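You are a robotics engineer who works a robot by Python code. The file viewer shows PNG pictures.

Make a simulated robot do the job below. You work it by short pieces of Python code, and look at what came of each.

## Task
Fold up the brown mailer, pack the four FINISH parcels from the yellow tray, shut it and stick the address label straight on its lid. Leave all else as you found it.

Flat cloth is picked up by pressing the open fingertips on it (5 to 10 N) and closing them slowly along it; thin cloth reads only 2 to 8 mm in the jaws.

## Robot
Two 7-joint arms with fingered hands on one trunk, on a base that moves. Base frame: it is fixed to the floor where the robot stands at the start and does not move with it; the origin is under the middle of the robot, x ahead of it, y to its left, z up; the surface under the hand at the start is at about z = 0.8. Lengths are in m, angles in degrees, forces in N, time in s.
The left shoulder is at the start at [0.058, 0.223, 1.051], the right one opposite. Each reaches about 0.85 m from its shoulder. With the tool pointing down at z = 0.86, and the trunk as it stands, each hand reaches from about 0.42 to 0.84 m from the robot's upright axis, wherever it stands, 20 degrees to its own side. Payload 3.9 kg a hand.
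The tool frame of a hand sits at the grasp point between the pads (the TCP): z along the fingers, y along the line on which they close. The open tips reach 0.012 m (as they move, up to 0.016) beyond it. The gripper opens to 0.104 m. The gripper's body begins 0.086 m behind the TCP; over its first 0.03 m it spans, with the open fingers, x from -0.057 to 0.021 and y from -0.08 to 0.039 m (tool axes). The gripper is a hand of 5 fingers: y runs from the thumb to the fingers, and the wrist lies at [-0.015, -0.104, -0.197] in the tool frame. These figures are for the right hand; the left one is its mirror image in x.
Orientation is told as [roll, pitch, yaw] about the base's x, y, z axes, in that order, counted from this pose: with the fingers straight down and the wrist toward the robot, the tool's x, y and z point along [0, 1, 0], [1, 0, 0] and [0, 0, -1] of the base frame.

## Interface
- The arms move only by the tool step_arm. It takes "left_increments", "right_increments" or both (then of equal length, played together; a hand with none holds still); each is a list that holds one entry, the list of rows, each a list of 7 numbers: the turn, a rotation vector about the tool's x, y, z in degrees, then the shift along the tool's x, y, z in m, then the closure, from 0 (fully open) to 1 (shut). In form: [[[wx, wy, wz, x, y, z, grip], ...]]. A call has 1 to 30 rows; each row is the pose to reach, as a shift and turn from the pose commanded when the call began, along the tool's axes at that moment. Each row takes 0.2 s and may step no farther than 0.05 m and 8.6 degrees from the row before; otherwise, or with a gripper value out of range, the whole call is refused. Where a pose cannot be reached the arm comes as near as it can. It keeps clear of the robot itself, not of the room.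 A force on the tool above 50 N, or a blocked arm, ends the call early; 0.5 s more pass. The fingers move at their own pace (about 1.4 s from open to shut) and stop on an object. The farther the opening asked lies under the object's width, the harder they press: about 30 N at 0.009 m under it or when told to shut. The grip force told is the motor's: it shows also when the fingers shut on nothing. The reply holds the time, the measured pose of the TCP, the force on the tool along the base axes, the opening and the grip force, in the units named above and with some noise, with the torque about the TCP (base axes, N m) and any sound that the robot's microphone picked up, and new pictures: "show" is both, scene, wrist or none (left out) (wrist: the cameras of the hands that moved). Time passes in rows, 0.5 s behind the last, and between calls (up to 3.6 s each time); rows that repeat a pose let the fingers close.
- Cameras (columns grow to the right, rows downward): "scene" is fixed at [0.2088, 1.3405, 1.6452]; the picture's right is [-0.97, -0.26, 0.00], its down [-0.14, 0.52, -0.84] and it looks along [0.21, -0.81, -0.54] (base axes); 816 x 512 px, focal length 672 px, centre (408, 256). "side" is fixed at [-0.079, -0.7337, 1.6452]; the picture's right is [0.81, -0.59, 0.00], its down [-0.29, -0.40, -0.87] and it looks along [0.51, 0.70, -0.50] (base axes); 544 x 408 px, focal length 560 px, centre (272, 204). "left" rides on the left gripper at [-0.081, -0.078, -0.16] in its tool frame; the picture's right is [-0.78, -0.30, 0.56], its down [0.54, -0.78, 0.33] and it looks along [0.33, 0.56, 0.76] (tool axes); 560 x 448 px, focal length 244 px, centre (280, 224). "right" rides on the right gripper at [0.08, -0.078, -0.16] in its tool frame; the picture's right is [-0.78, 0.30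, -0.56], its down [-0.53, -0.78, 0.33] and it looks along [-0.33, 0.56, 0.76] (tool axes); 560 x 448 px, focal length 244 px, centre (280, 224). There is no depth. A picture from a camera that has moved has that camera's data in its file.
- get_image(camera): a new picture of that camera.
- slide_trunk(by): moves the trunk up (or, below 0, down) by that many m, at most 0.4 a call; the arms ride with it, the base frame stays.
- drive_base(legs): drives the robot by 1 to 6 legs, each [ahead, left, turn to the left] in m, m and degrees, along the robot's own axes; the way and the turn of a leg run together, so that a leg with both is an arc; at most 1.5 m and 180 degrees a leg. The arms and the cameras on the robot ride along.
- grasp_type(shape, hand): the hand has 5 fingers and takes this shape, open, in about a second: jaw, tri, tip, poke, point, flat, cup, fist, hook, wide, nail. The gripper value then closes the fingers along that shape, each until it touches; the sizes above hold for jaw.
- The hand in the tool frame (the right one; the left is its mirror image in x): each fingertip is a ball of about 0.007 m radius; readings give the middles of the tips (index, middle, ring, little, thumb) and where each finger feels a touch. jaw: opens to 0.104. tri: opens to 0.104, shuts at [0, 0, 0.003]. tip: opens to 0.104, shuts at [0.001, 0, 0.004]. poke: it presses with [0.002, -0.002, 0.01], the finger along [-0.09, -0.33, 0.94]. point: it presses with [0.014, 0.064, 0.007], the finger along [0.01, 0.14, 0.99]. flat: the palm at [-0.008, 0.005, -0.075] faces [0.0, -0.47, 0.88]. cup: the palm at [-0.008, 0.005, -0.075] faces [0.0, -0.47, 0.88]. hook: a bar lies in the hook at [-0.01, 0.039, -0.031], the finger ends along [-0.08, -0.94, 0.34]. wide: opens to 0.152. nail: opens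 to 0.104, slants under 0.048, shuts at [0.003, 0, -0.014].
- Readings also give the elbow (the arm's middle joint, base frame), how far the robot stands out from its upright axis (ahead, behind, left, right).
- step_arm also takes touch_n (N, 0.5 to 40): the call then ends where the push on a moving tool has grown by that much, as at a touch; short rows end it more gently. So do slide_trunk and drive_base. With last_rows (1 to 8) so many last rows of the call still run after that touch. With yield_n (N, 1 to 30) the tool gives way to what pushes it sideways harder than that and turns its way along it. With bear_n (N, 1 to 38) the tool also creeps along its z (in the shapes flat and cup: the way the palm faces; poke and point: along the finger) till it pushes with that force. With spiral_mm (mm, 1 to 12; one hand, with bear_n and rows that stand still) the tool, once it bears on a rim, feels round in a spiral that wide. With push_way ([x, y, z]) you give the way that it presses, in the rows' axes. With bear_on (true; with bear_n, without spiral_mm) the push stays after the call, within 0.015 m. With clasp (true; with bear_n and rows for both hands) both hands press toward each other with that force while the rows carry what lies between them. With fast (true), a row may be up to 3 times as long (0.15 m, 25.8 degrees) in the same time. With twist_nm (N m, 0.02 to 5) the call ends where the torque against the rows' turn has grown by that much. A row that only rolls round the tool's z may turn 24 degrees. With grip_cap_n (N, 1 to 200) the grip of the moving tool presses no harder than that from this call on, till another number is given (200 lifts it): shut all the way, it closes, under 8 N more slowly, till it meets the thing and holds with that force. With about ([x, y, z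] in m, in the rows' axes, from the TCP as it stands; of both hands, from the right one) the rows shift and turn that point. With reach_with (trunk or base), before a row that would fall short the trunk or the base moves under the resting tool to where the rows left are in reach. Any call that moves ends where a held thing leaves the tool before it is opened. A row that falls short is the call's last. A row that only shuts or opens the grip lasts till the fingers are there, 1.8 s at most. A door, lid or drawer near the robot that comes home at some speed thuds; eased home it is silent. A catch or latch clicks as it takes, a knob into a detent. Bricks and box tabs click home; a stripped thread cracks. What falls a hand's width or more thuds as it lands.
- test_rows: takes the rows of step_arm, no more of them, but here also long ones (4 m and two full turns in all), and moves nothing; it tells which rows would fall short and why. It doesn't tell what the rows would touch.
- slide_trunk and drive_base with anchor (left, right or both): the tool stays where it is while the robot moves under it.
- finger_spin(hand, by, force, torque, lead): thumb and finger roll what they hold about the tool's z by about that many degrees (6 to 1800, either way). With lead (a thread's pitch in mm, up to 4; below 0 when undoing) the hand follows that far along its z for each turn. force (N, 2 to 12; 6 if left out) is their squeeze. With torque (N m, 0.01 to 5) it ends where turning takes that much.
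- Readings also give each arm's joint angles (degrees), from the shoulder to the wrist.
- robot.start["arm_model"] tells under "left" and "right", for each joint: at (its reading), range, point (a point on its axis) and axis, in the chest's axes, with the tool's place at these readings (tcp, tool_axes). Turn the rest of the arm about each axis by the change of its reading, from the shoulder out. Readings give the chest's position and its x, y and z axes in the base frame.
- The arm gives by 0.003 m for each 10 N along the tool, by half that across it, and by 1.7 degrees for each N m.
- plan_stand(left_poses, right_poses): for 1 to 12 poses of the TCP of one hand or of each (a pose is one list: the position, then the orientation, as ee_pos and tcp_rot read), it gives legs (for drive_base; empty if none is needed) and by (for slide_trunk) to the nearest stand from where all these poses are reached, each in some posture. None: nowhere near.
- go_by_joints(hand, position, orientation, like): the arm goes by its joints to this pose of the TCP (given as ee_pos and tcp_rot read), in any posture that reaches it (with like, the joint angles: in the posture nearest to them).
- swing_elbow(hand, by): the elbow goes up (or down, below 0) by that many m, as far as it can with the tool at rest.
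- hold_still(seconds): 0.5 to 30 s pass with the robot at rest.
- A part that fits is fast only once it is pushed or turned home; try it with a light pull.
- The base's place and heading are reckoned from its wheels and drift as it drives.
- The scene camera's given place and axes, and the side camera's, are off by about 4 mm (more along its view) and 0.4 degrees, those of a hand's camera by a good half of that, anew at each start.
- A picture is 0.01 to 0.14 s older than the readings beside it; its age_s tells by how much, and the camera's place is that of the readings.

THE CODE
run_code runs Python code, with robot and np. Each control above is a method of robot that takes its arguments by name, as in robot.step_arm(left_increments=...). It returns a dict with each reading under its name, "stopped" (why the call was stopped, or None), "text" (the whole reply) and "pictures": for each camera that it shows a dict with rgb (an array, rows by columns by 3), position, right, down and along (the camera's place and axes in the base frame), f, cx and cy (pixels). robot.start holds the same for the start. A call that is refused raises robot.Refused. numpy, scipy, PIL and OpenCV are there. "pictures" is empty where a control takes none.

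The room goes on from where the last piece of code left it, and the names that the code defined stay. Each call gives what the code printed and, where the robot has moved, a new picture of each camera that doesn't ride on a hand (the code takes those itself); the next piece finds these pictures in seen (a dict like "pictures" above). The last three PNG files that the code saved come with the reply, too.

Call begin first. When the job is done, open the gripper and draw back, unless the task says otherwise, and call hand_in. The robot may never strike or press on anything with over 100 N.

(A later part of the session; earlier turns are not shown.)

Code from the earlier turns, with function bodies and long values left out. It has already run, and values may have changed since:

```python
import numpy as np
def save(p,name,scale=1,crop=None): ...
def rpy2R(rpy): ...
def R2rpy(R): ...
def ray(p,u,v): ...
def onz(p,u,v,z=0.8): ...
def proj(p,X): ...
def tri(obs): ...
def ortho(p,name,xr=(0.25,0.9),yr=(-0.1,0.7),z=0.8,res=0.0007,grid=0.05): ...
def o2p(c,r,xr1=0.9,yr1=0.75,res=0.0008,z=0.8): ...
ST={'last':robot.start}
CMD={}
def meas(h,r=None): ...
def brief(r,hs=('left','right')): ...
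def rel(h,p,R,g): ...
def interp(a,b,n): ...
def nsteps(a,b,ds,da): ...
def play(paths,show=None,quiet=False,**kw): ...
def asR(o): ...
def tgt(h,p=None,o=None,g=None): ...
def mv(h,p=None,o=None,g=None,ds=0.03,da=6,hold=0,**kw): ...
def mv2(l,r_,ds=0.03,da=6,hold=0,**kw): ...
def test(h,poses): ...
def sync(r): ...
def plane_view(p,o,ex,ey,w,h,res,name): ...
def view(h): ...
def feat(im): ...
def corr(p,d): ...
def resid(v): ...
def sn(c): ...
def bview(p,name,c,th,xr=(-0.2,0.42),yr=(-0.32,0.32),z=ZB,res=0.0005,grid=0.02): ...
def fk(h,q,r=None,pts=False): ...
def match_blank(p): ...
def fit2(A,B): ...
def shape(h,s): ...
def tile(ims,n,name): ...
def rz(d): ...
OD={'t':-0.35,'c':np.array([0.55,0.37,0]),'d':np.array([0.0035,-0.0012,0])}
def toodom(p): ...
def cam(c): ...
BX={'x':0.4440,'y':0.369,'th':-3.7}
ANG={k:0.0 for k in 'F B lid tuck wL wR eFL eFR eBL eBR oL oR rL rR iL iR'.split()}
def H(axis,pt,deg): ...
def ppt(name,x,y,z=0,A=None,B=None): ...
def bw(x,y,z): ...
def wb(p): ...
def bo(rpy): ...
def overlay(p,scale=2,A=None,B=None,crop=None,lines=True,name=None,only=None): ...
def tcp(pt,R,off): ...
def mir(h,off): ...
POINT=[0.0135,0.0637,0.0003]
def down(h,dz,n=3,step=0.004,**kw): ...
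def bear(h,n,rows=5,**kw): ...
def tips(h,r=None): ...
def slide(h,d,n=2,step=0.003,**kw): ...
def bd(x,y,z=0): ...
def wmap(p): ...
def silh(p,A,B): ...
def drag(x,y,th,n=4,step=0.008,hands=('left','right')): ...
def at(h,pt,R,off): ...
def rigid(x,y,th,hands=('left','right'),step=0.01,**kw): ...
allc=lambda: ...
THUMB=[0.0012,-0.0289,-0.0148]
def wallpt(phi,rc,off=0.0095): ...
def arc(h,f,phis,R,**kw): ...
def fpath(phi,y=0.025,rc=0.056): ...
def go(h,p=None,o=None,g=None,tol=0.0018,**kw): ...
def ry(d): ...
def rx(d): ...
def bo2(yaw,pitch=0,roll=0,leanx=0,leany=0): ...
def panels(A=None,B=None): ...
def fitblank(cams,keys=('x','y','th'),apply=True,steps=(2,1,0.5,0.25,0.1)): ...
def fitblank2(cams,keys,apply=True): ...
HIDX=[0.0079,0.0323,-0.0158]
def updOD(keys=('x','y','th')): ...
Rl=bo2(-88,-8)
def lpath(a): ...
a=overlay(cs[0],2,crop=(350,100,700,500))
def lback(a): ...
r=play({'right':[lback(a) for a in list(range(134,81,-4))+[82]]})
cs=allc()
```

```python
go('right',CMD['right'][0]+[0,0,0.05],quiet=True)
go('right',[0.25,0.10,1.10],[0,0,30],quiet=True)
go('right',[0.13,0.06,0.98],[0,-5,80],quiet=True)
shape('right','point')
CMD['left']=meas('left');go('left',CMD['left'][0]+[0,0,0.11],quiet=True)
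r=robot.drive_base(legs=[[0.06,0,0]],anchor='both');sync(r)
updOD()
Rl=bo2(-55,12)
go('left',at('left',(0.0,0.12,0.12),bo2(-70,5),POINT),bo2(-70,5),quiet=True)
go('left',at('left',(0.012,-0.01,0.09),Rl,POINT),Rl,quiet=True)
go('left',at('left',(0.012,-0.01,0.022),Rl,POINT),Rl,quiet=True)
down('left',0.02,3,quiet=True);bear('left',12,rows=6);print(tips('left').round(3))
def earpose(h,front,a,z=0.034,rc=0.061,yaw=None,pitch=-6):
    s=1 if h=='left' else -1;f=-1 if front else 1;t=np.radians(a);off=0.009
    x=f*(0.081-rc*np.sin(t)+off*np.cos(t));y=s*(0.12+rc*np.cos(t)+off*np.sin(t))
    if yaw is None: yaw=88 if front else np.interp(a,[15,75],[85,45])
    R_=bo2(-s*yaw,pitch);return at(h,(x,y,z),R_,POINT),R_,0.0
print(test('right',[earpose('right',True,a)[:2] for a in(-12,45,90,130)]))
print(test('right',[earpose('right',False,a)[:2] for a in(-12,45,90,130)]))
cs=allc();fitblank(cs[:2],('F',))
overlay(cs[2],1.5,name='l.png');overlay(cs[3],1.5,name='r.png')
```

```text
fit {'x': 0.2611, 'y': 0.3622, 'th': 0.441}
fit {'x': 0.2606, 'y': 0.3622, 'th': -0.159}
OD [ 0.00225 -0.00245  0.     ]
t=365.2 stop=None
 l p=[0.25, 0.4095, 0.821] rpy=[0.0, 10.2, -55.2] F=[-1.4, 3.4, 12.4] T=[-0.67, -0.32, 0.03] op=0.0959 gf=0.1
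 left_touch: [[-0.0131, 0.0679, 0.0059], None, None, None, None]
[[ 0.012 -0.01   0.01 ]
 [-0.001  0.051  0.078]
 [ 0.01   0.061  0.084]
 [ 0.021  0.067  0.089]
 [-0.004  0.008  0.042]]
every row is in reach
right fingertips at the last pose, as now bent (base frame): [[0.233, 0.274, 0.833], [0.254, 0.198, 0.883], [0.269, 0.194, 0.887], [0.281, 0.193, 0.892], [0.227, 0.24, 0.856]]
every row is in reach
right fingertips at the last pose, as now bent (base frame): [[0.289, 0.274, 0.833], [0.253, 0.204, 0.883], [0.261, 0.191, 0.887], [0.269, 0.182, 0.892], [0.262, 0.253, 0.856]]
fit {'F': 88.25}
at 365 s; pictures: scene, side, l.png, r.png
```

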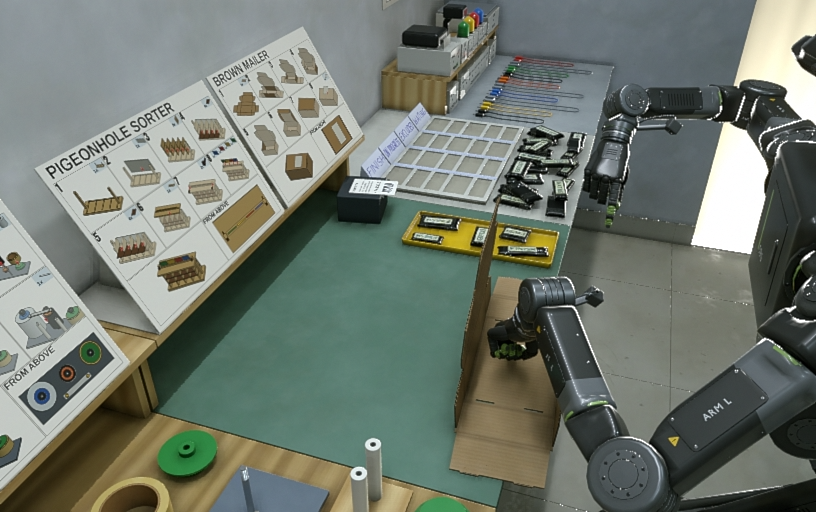

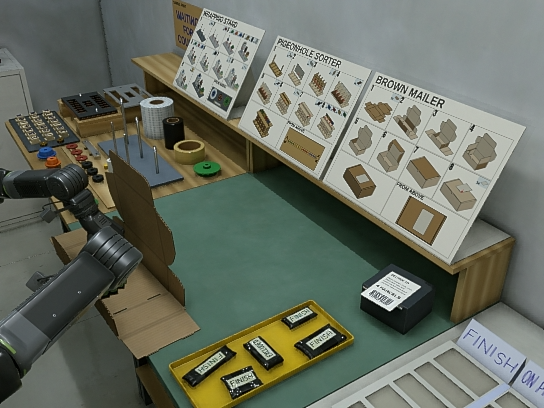

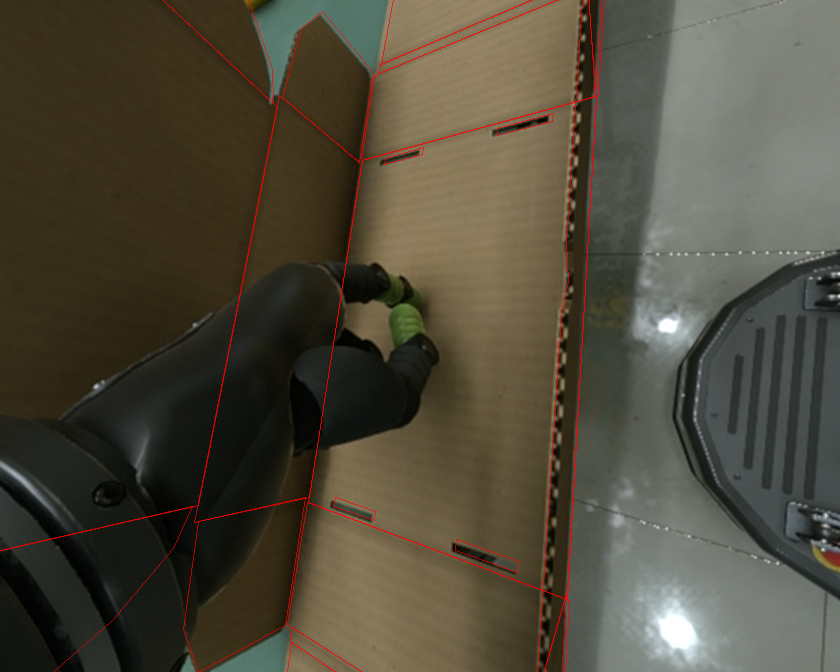

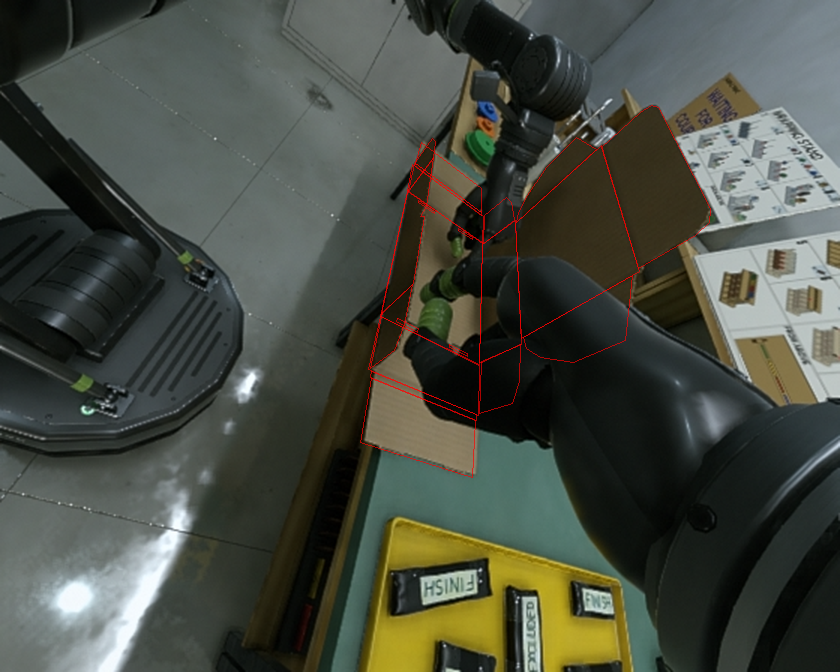

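```python
def foldear(h,front,amax,back=72,start=-16):
    p,R_,g=earpose(h,front,start);s=1 if h=='left' else -1
    go(h,p+bd(0,s*0.03,0.07),R_,quiet=True);go(h,p,R_,ds=0.015,quiet=True)
    pushear(h,front,start,amax,back)
def pushear(h,front,a0,amax,back=72):
    A=list(np.arange(a0+7,amax,7.))+[amax]*3
    r=play({h:[earpose(h,front,a) for a in A]})
    ST['peak']=[cam('scene'),cam('side'),cam('left'),cam('right')]
    r=play({h:[earpose(h,front,a) for a in list(np.arange(amax-10,back,-10.))+[back]]},quiet=True)
foldear('right',True,126)
ANG['eFR']=85;cs=allc()
tile([overlay(ST['peak'][3],1.3,A={'eFR':126}),overlay(cs[3],1.3)],2,'r.png');tile([overlay(ST['peak'][2],1.3,A={'eFR':126}),overlay(cs[2],1.3)],2,'l.png')
```

```text
t=376.1 stop=None
 r p=[0.2451, 0.2055, 0.8279] rpy=[0.2, -6.5, 87.9] F=[-0.3, -0.5, 0.1] T=[0.02, 0.02, -0.01] op=0.0002 gf=0.0
 left_touch: [[-0.0123, 0.0686, 0.0051], None, None, None, None]
 right_touch: [[0.0191, 0.0695, 0.0055], None, None, None, None]
at 378 s; pictures: scene, side, r.png, l.png
```

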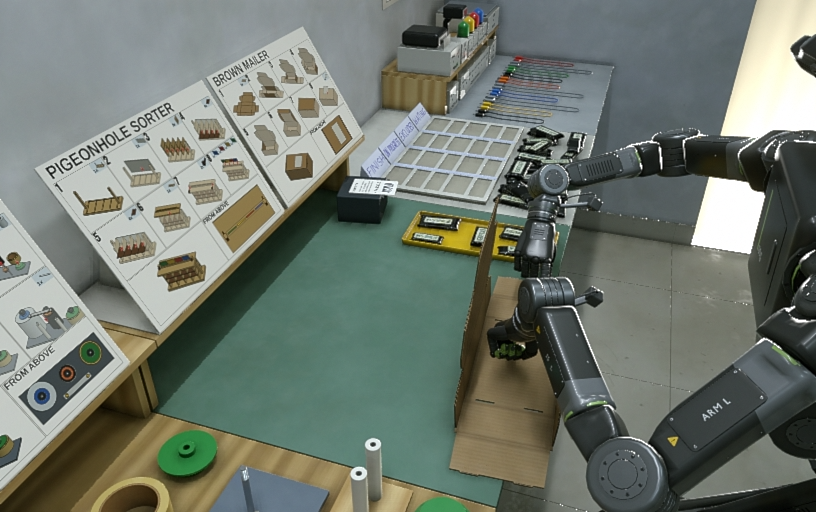

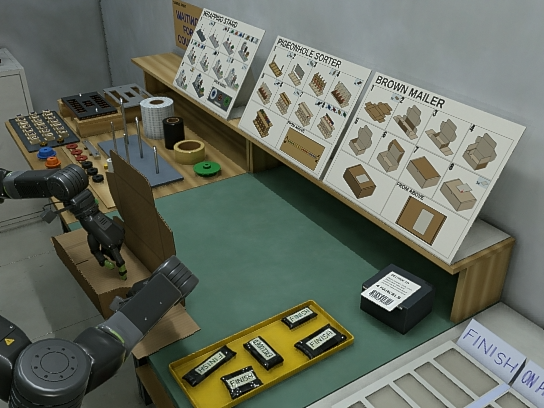

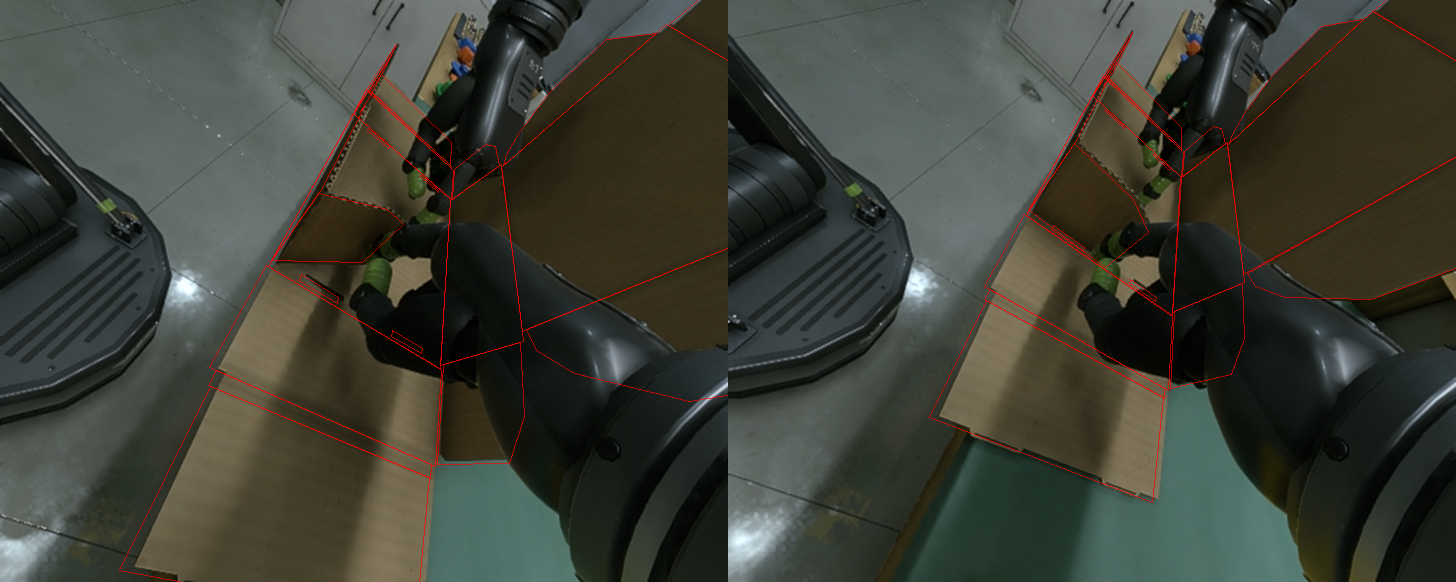

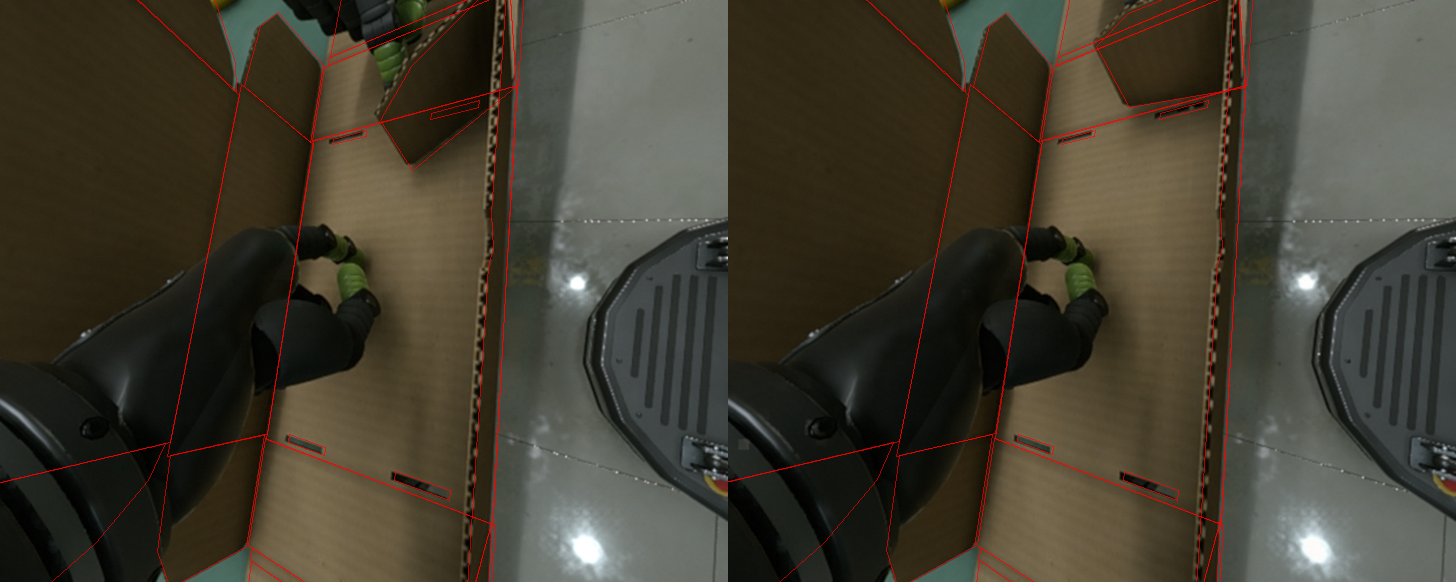

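```python
ANG['eFR']=86
p,R_,g=earpose('right',False,-16)
go('right',at('right',(-0.03,-0.225,0.05),R_,POINT),R_,quiet=True)
go('right',at('right',(0.108,-0.225,0.045),R_,POINT),R_,quiet=True)
go('right',p,R_,ds=0.015)
pushear('right',False,-16,128)
ANG['eBR']=87;cs=allc();fitblank(cs,('x','y','th','B','lid'))
tile([overlay(ST['peak'][3],1.3,A={'eBR':126}),overlay(cs[3],1.3)],2,'r.png');tile([overlay(ST['peak'][2],1.3,A={'eBR':126}),overlay(cs[2],1.3)],2,'l.png')
```

```text
t=382.4 stop=None
 r p=[0.3727, 0.1209, 0.8277] rpy=[0.4, -6.0, 84.7] F=[-0.1, 0.6, 0.5] T=[-0.02, 0.01, 0.02] op=0.0961 gf=0.1
 left_touch: [[-0.0122, 0.0687, 0.0055], None, None, None, None]
t=387.5 stop=None
 r p=[0.2516, 0.2185, 0.83] rpy=[0.1, -5.8, 44.9] F=[-0.4, -1.4, 0.4] T=[0.03, 0.01, 0.0] op=0.0961 gf=0.1
 left_touch: [[-0.0132, 0.0689, 0.0052], None, None, None, None]
 right_touch: [[0.016, 0.0691, 0.0018], None, None, None, None]
fit {'x': 0.2626, 'y': 0.3609, 'th': 0.441, 'B': 86.6174, 'lid': 7.0073}
at 389 s; pictures: scene, side, r.png, l.png
```

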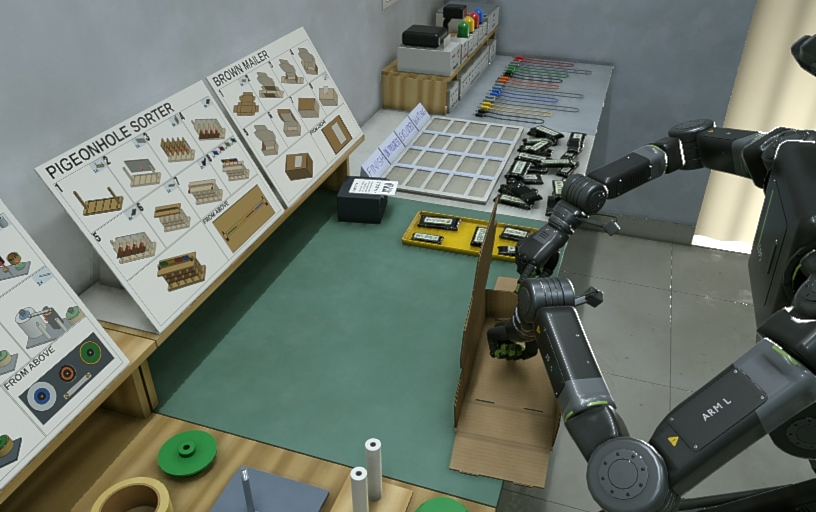

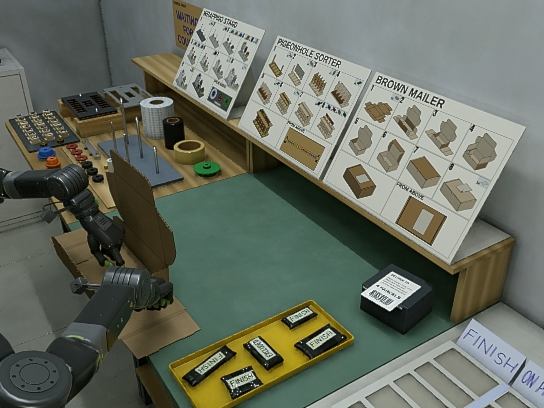

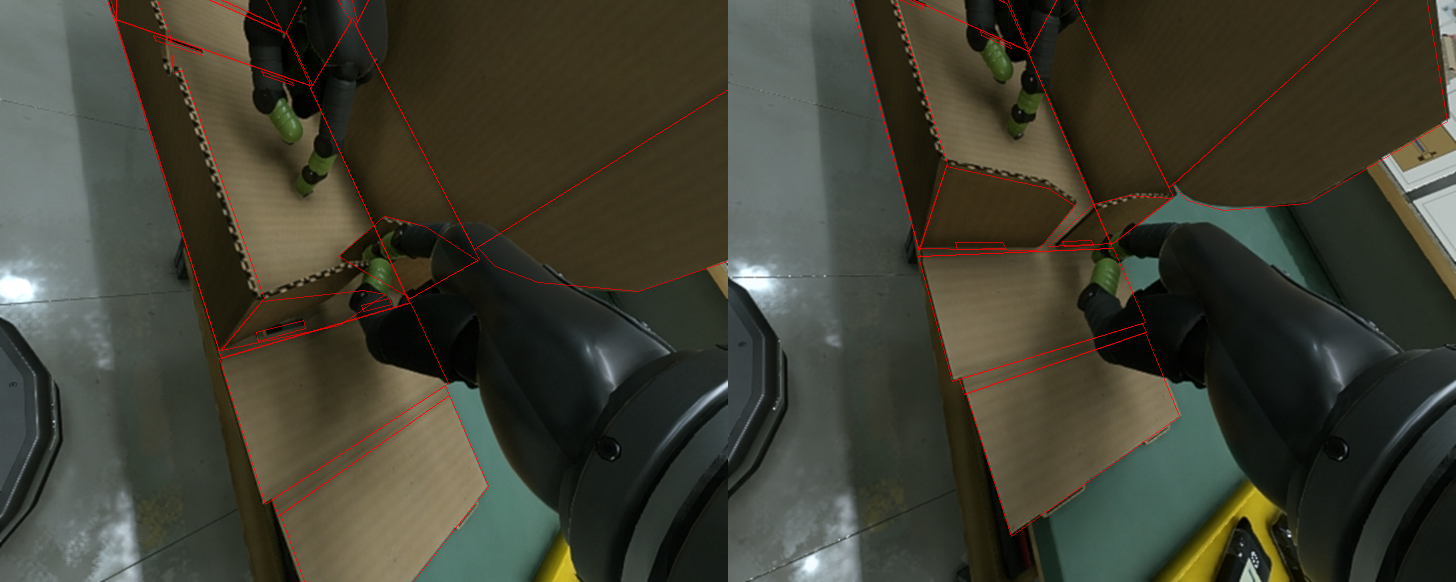

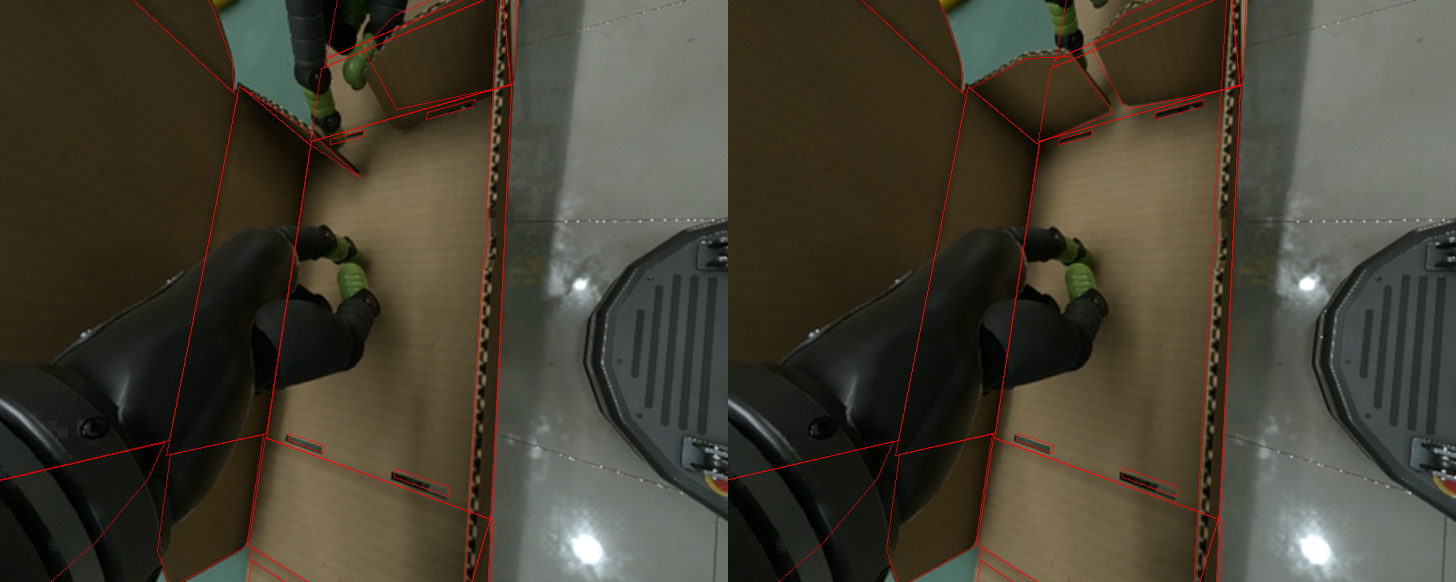

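```python
ANG['eBR']=88
go('right',CMD['right'][0]+bd(-0.02,-0.05,0.04),quiet=True)
Rr=bo2(65,-30)
go('right',at('right',(-0.09,-0.29,0.07),Rr,THUMB),Rr,quiet=True)
shape('right','nail');mv('right',g=0.6,hold=2,quiet=True)
CMD['left']=meas('left');go('left',CMD['left'][0]+[0,0,0.02],quiet=True)
go('left',at('left',(0.012,0.035,0.02),Rl,POINT),Rl,quiet=True)
down('left',0.02,3,quiet=True);bear('left',12,rows=6)
cs=allc();fitblank(cs[2:]);overlay(cs[3],2,name='r.png')
for uv in [(0,0)]: pass
```

```text
t=402.9 stop=None
 l p=[0.2511, 0.4537, 0.8202] rpy=[-0.2, 10.6, -55.0] F=[-2.0, 3.1, 11.2] T=[-0.63, -0.31, -0.04] op=0.0960 gf=0.2
 left_touch: [[-0.0116, 0.0676, 0.0051], None, None, None, None]
fit {'x': 0.2626, 'y': 0.3634, 'th': -0.309}
at 403 s; pictures: scene, side, r.png
```

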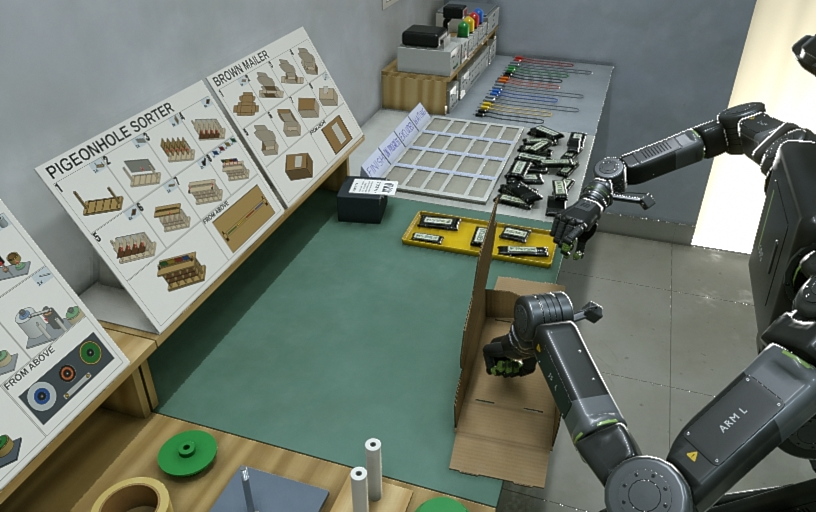

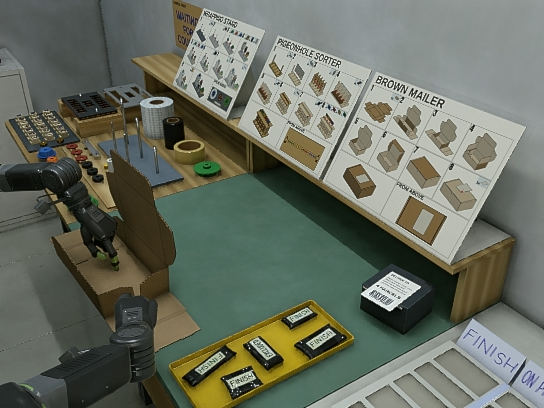

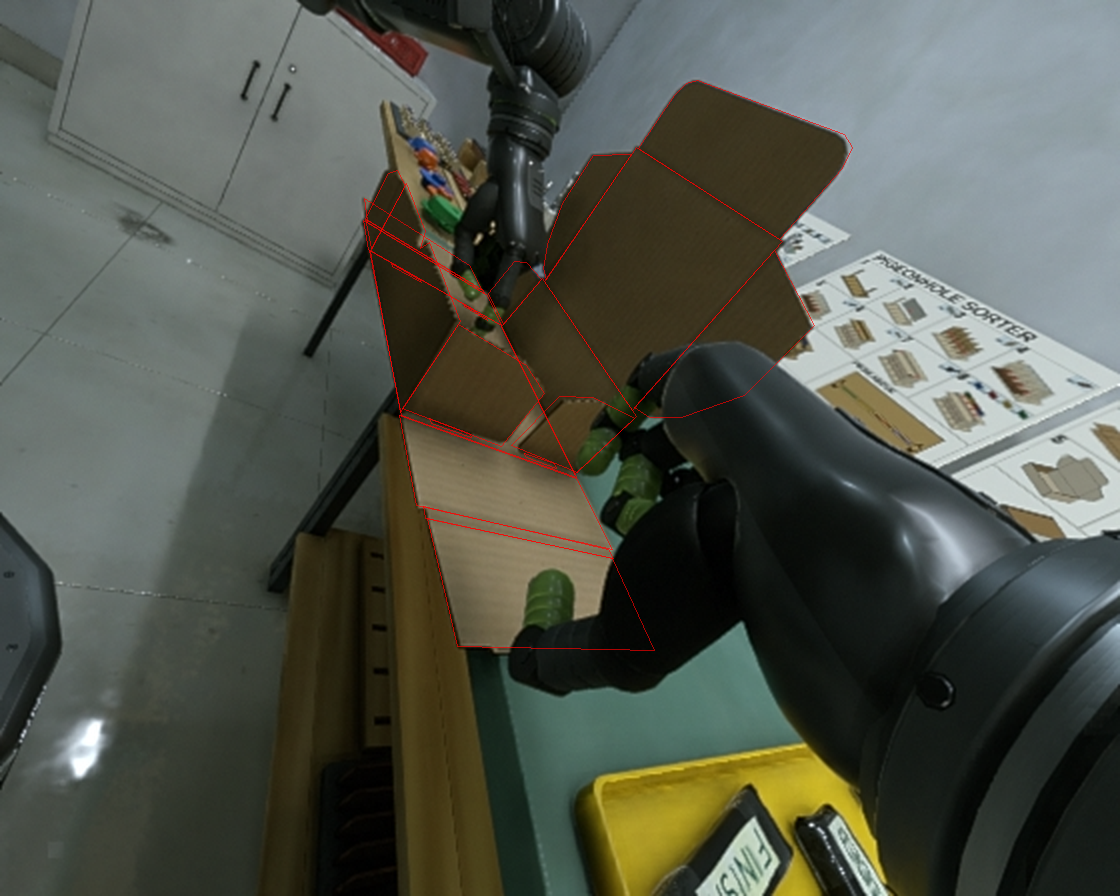

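```python
print(wb(onz(cs[3],499/2,660/2,0.8)),wb(onz(cs[3],545/2,890/2,0.8)))
def sidept(n,o,r_,i_,x,rad=0.262,off=0.0095):
    s=1 if n=='L' else -1
    return ppt('i'+n,x,s*rad,-off,A={'o'+n:o,'r'+n:r_,'i'+n:i_})
Rr=bo2(55,-30)
p0=sidept('R',0,0,0,-0.066)+[0,0,-0.002]
back=bd(-0.017,-0.024)
go('right',tcp(p0+back+[0,0,0.04],Rr,THUMB),Rr,quiet=True)
go('right',tcp(p0+back,Rr,THUMB),Rr,ds=0.01)
mv('right',tcp(p0,Rr,THUMB),Rr,ds=0.006);print(tips('right').round(3))
def side1(h,o,r_=None,i_=None,pitch=-30,x0=-0.066):
    n='L' if h=='left' else 'R';s=1 if h=='left' else -1
    e=np.interp(o,[0,20],[0,5]);x=np.interp(o,[0,10,45],[x0,x0,-0.035]);yaw=np.interp(o,[10,60],[55,80])
    R_=bo2(-s*yaw,pitch)
    return tcp(sidept(n,o,e if r_ is None else r_,e if i_ is None else i_,x),R_,mir(h,THUMB)),R_,0.6
r=play({'right':[side1('right',o) for o in list(range(0,46,3))+[45]]})
cs=allc();ANG.update(oR=45,rR=5,iR=5)
overlay(cs[3],1.5,name='r.png');overlay(cs[2],1.5,name='l.png')
```

```text
[-0.05051316 -0.27965618  0.        ] [-0.05651864 -0.3604496   0.        ]
t=406.6 stop=None
 r p=[0.1972, 0.1039, 0.7917] rpy=[0.1, -29.8, 54.8] F=[-0.3, 1.2, -0.4] T=[-0.01, 0.02, -0.01] op=0.0412 gf=0.1
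 left_touch: [[-0.0118, 0.0686, 0.0044], None, None, None, None]
t=408.1 stop=None
 r p=[0.2171, 0.1263, 0.7922] rpy=[0.1, -29.7, 54.8] F=[0.6, -1.0, -0.2] T=[-0.04, 0.03, 0.01] op=0.0412 gf=0.1
 left_touch: [[-0.0122, 0.0692, 0.0054], None, None, None, None]
[[-0.034 -0.223  0.018]
 [-0.052 -0.265  0.032]
 [-0.043 -0.279  0.037]
 [-0.036 -0.289  0.042]
 [-0.063 -0.263 -0.008]]
t=411.8 stop=None
 r p=[0.2391, 0.1724, 0.9021] rpy=[0.3, -30.0, 71.9] F=[-0.7, -0.7, -0.9] T=[0.01, 0.02, 0.02] op=0.0418 gf=0.1
 left_touch: [[-0.013, 0.0706, 0.0039], None, None, None, None]
 right_touch: [None, None, None, None, [0.0045, -0.0221, -0.0156]]
at 412 s; pictures: scene, side, r.png, l.png
```

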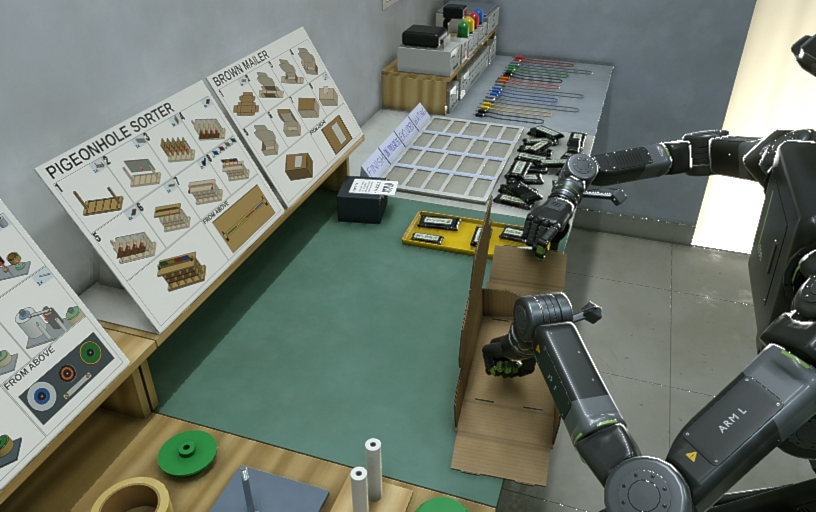

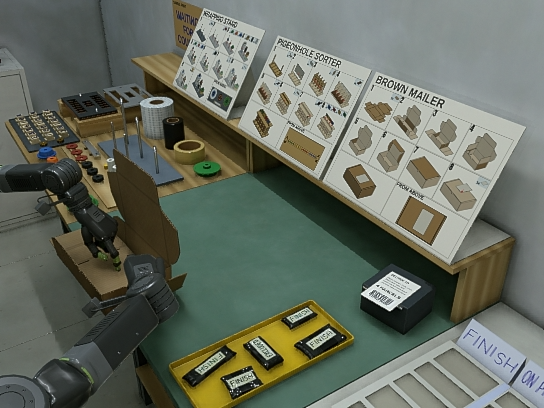

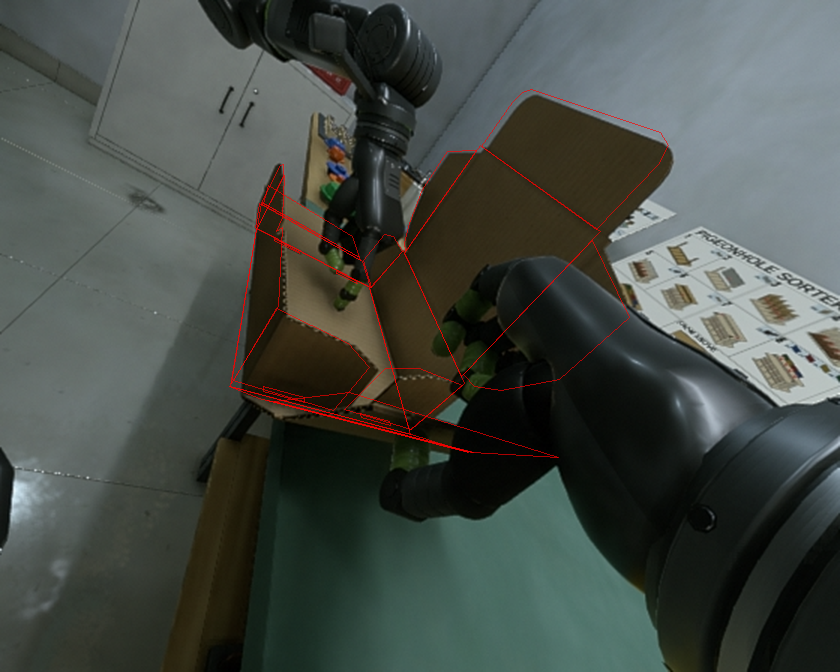

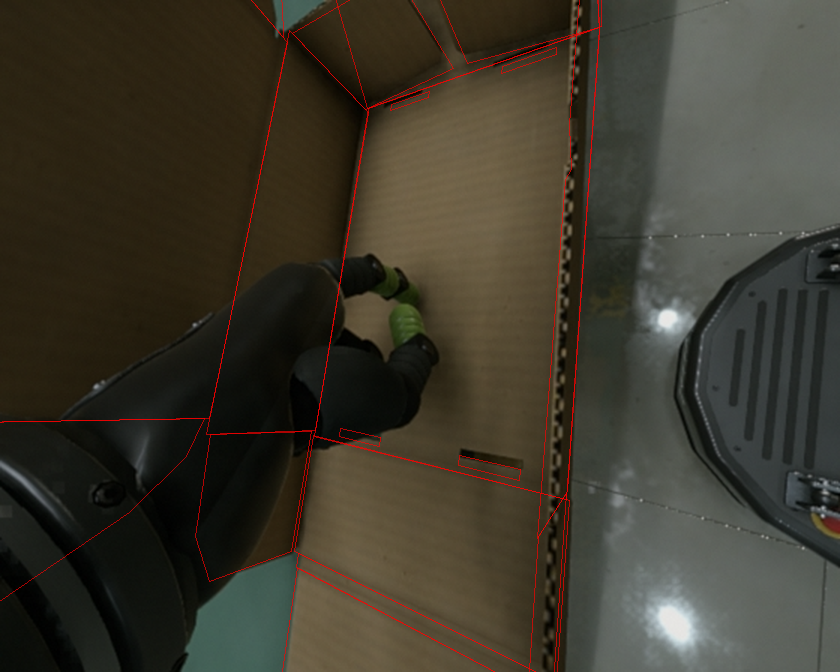

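```python
r=play({'right':[side1('right',o) for o in list(range(48,91,3))+[90]]})
cs=allc();ANG.update(oR=82,rR=12,iR=12)
overlay(cs[3],2,name='r.png');overlay(cs[2],1.5,name='l.png');overlay(cs[0],5,crop=(430,170,630,400),name='s.png')
```

```text
t=416.2 stop=None
 r p=[0.2363, 0.2725, 0.941] rpy=[0.2, -29.7, 79.5] F=[-0.1, -0.9, 0.7] T=[0.01, 0.01, 0.04] op=0.0422 gf=0.1
 left_touch: [[-0.013, 0.0689, 0.0054], None, None, None, None]
 right_touch: [None, None, None, None, [0.011, -0.0243, -0.0088]]
at 416 s; pictures: scene, side, r.png, l.png, s.png
```

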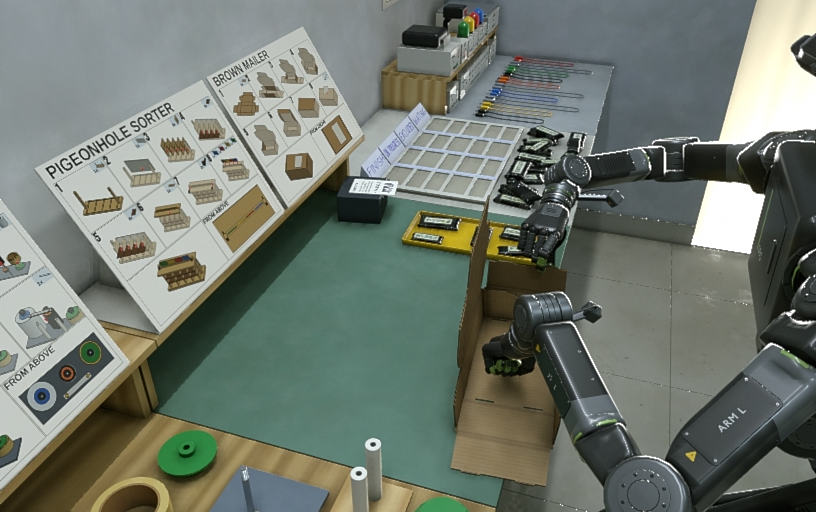

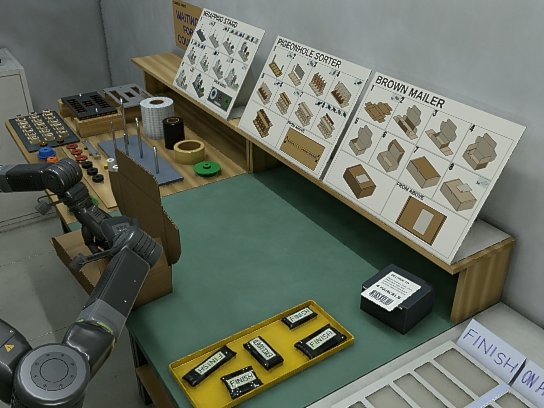

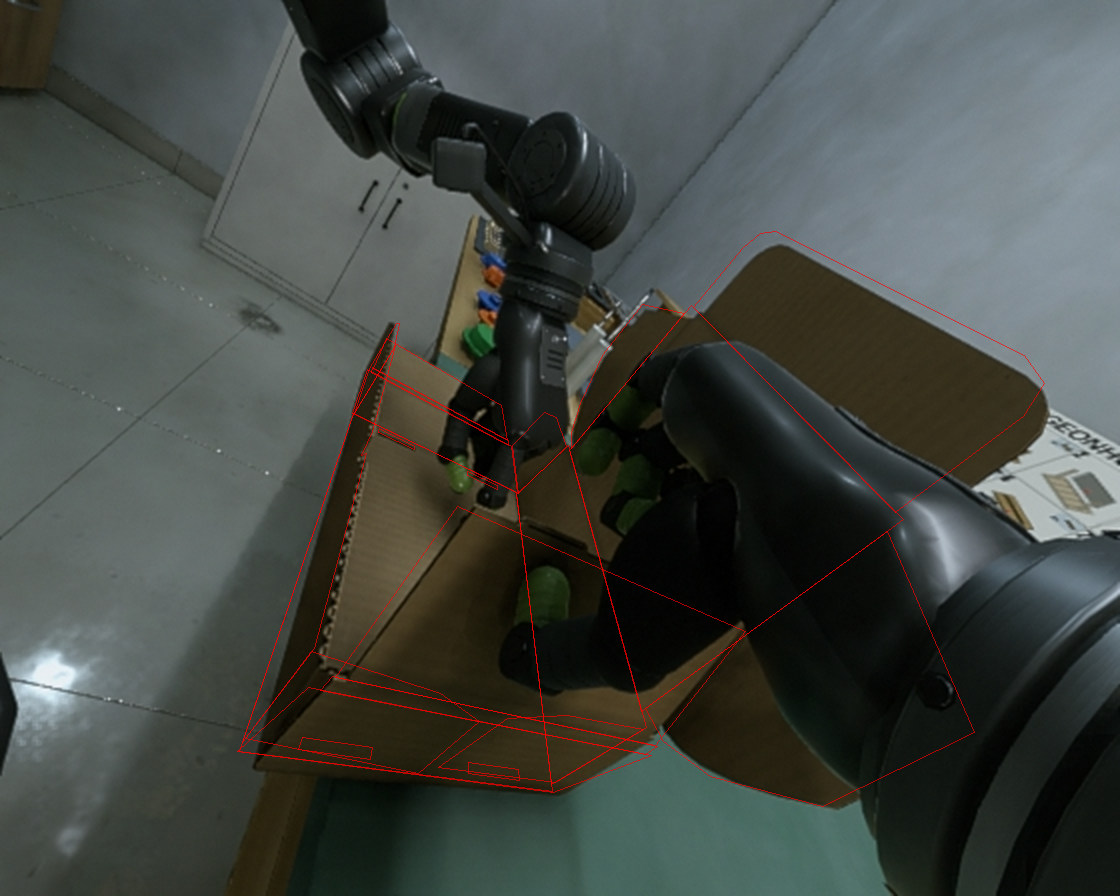

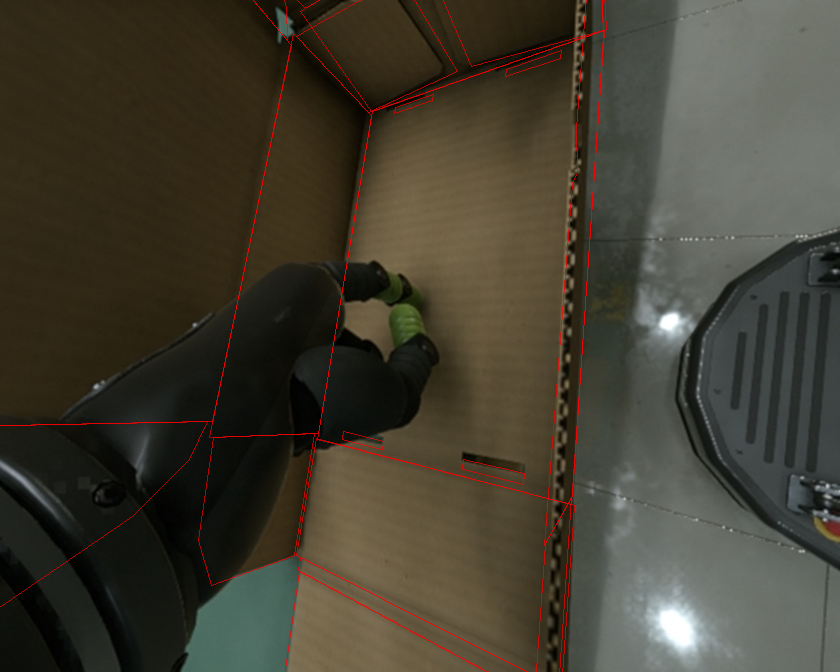

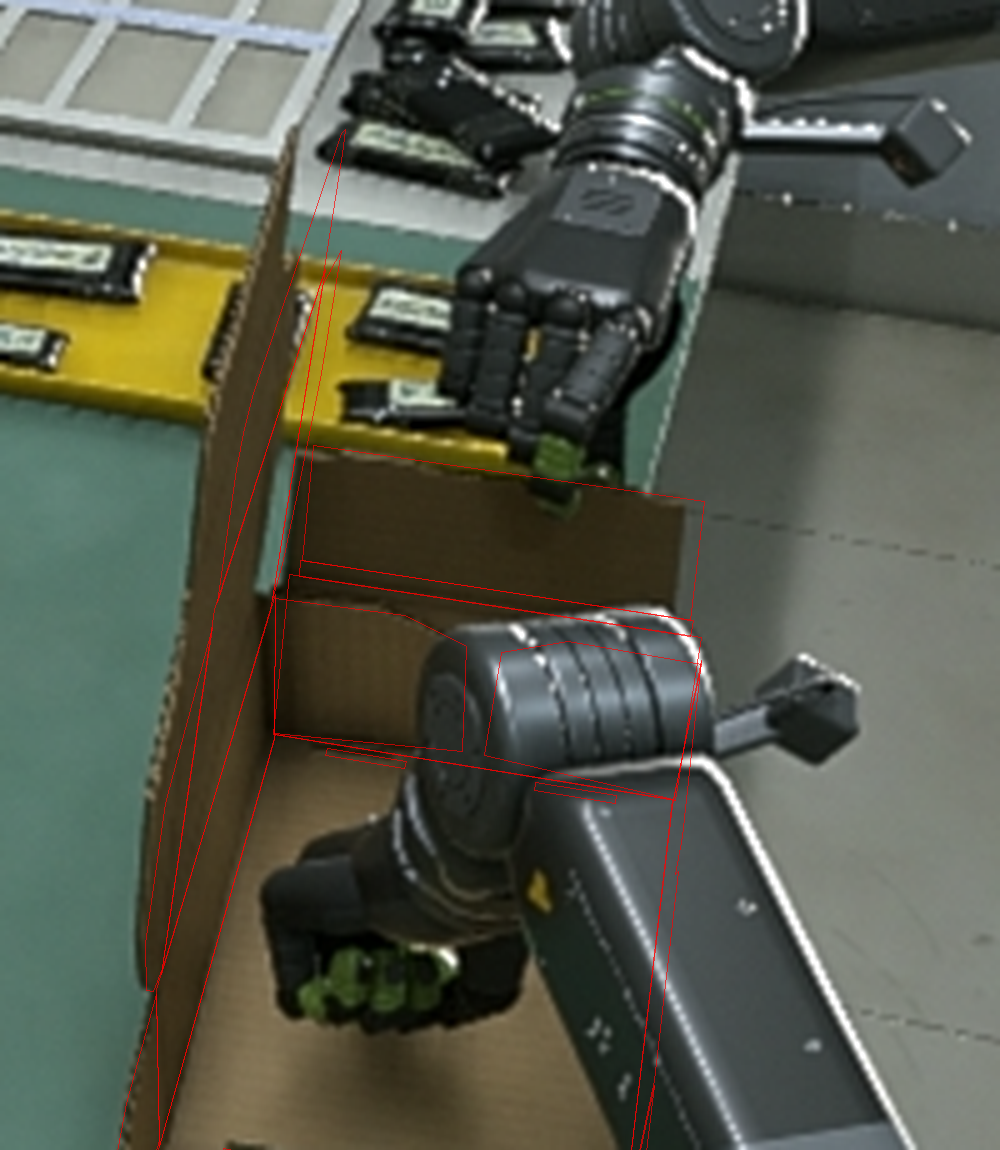

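```python
P=[side1('right',89,r_=t*0.55,i_=t*0.45,pitch=np.interp(t,[10,60],[-30,-8])) for t in list(range(14,63,4))+[62]]
r=play({'right':P})
pk=allc()
P=[side1('right',89,r_=t*0.55,i_=t*0.45,pitch=np.interp(t,[10,60],[-30,-8])) for t in range(54,9,-8)]+[side1('right',o,pitch=-30) for o in range(85,64,-5)]
r=play({'right':P})
go('right',CMD['right'][0]+bd(0,-0.03,0.05),quiet=True)
cs=allc();ANG.update(oR=62,rR=14,iR=12,B=85)
fitblank2(cs,('x','y','th','oR','rR','B'))
tile([overlay(pk[3],1.3,A=dict(oR=89,rR=34,iR=28)),overlay(cs[3],1.3)],2,'r.png');tile([overlay(pk[0],3,crop=(430,170,630,400),A=dict(oR=89,rR=34,iR=28)),overlay(cs[0],3,crop=(430,170,630,400))],2,'s.png')
```

```text
t=419.5 stop=None
 r p=[0.2349, 0.3188, 0.9072] rpy=[0.0, -8.0, 79.9] F=[-0.5, -1.6, 1.2] T=[-0.04, -0.02, -0.02] op=0.0415 gf=0.0
 left_touch: [[-0.0128, 0.0692, 0.0052], None, None, None, None]
 right_touch: [None, None, None, None, [-0.0021, -0.0224, -0.0059]]
t=422.1 stop=None
 r p=[0.2345, 0.2129, 0.9284] rpy=[0.2, -30.0, 79.6] F=[0.0, -0.2, 0.6] T=[0.03, 0.05, -0.03] op=0.0422 gf=0.1
 left_touch: [[-0.013, 0.0681, 0.0048], None, None, None, None]
fit {'x': 0.2664, 'y': 0.3604, 'th': 1.291, 'oR': 63.25, 'rR': 9.5, 'B': 85.0}
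fit2 {'x': 0.2646, 'y': 0.3596, 'th': 1.2559, 'oR': 65.5945, 'rR': 9.4701, 'B': 84.1771}
at 424 s; pictures: scene, side, r.png, s.png
```

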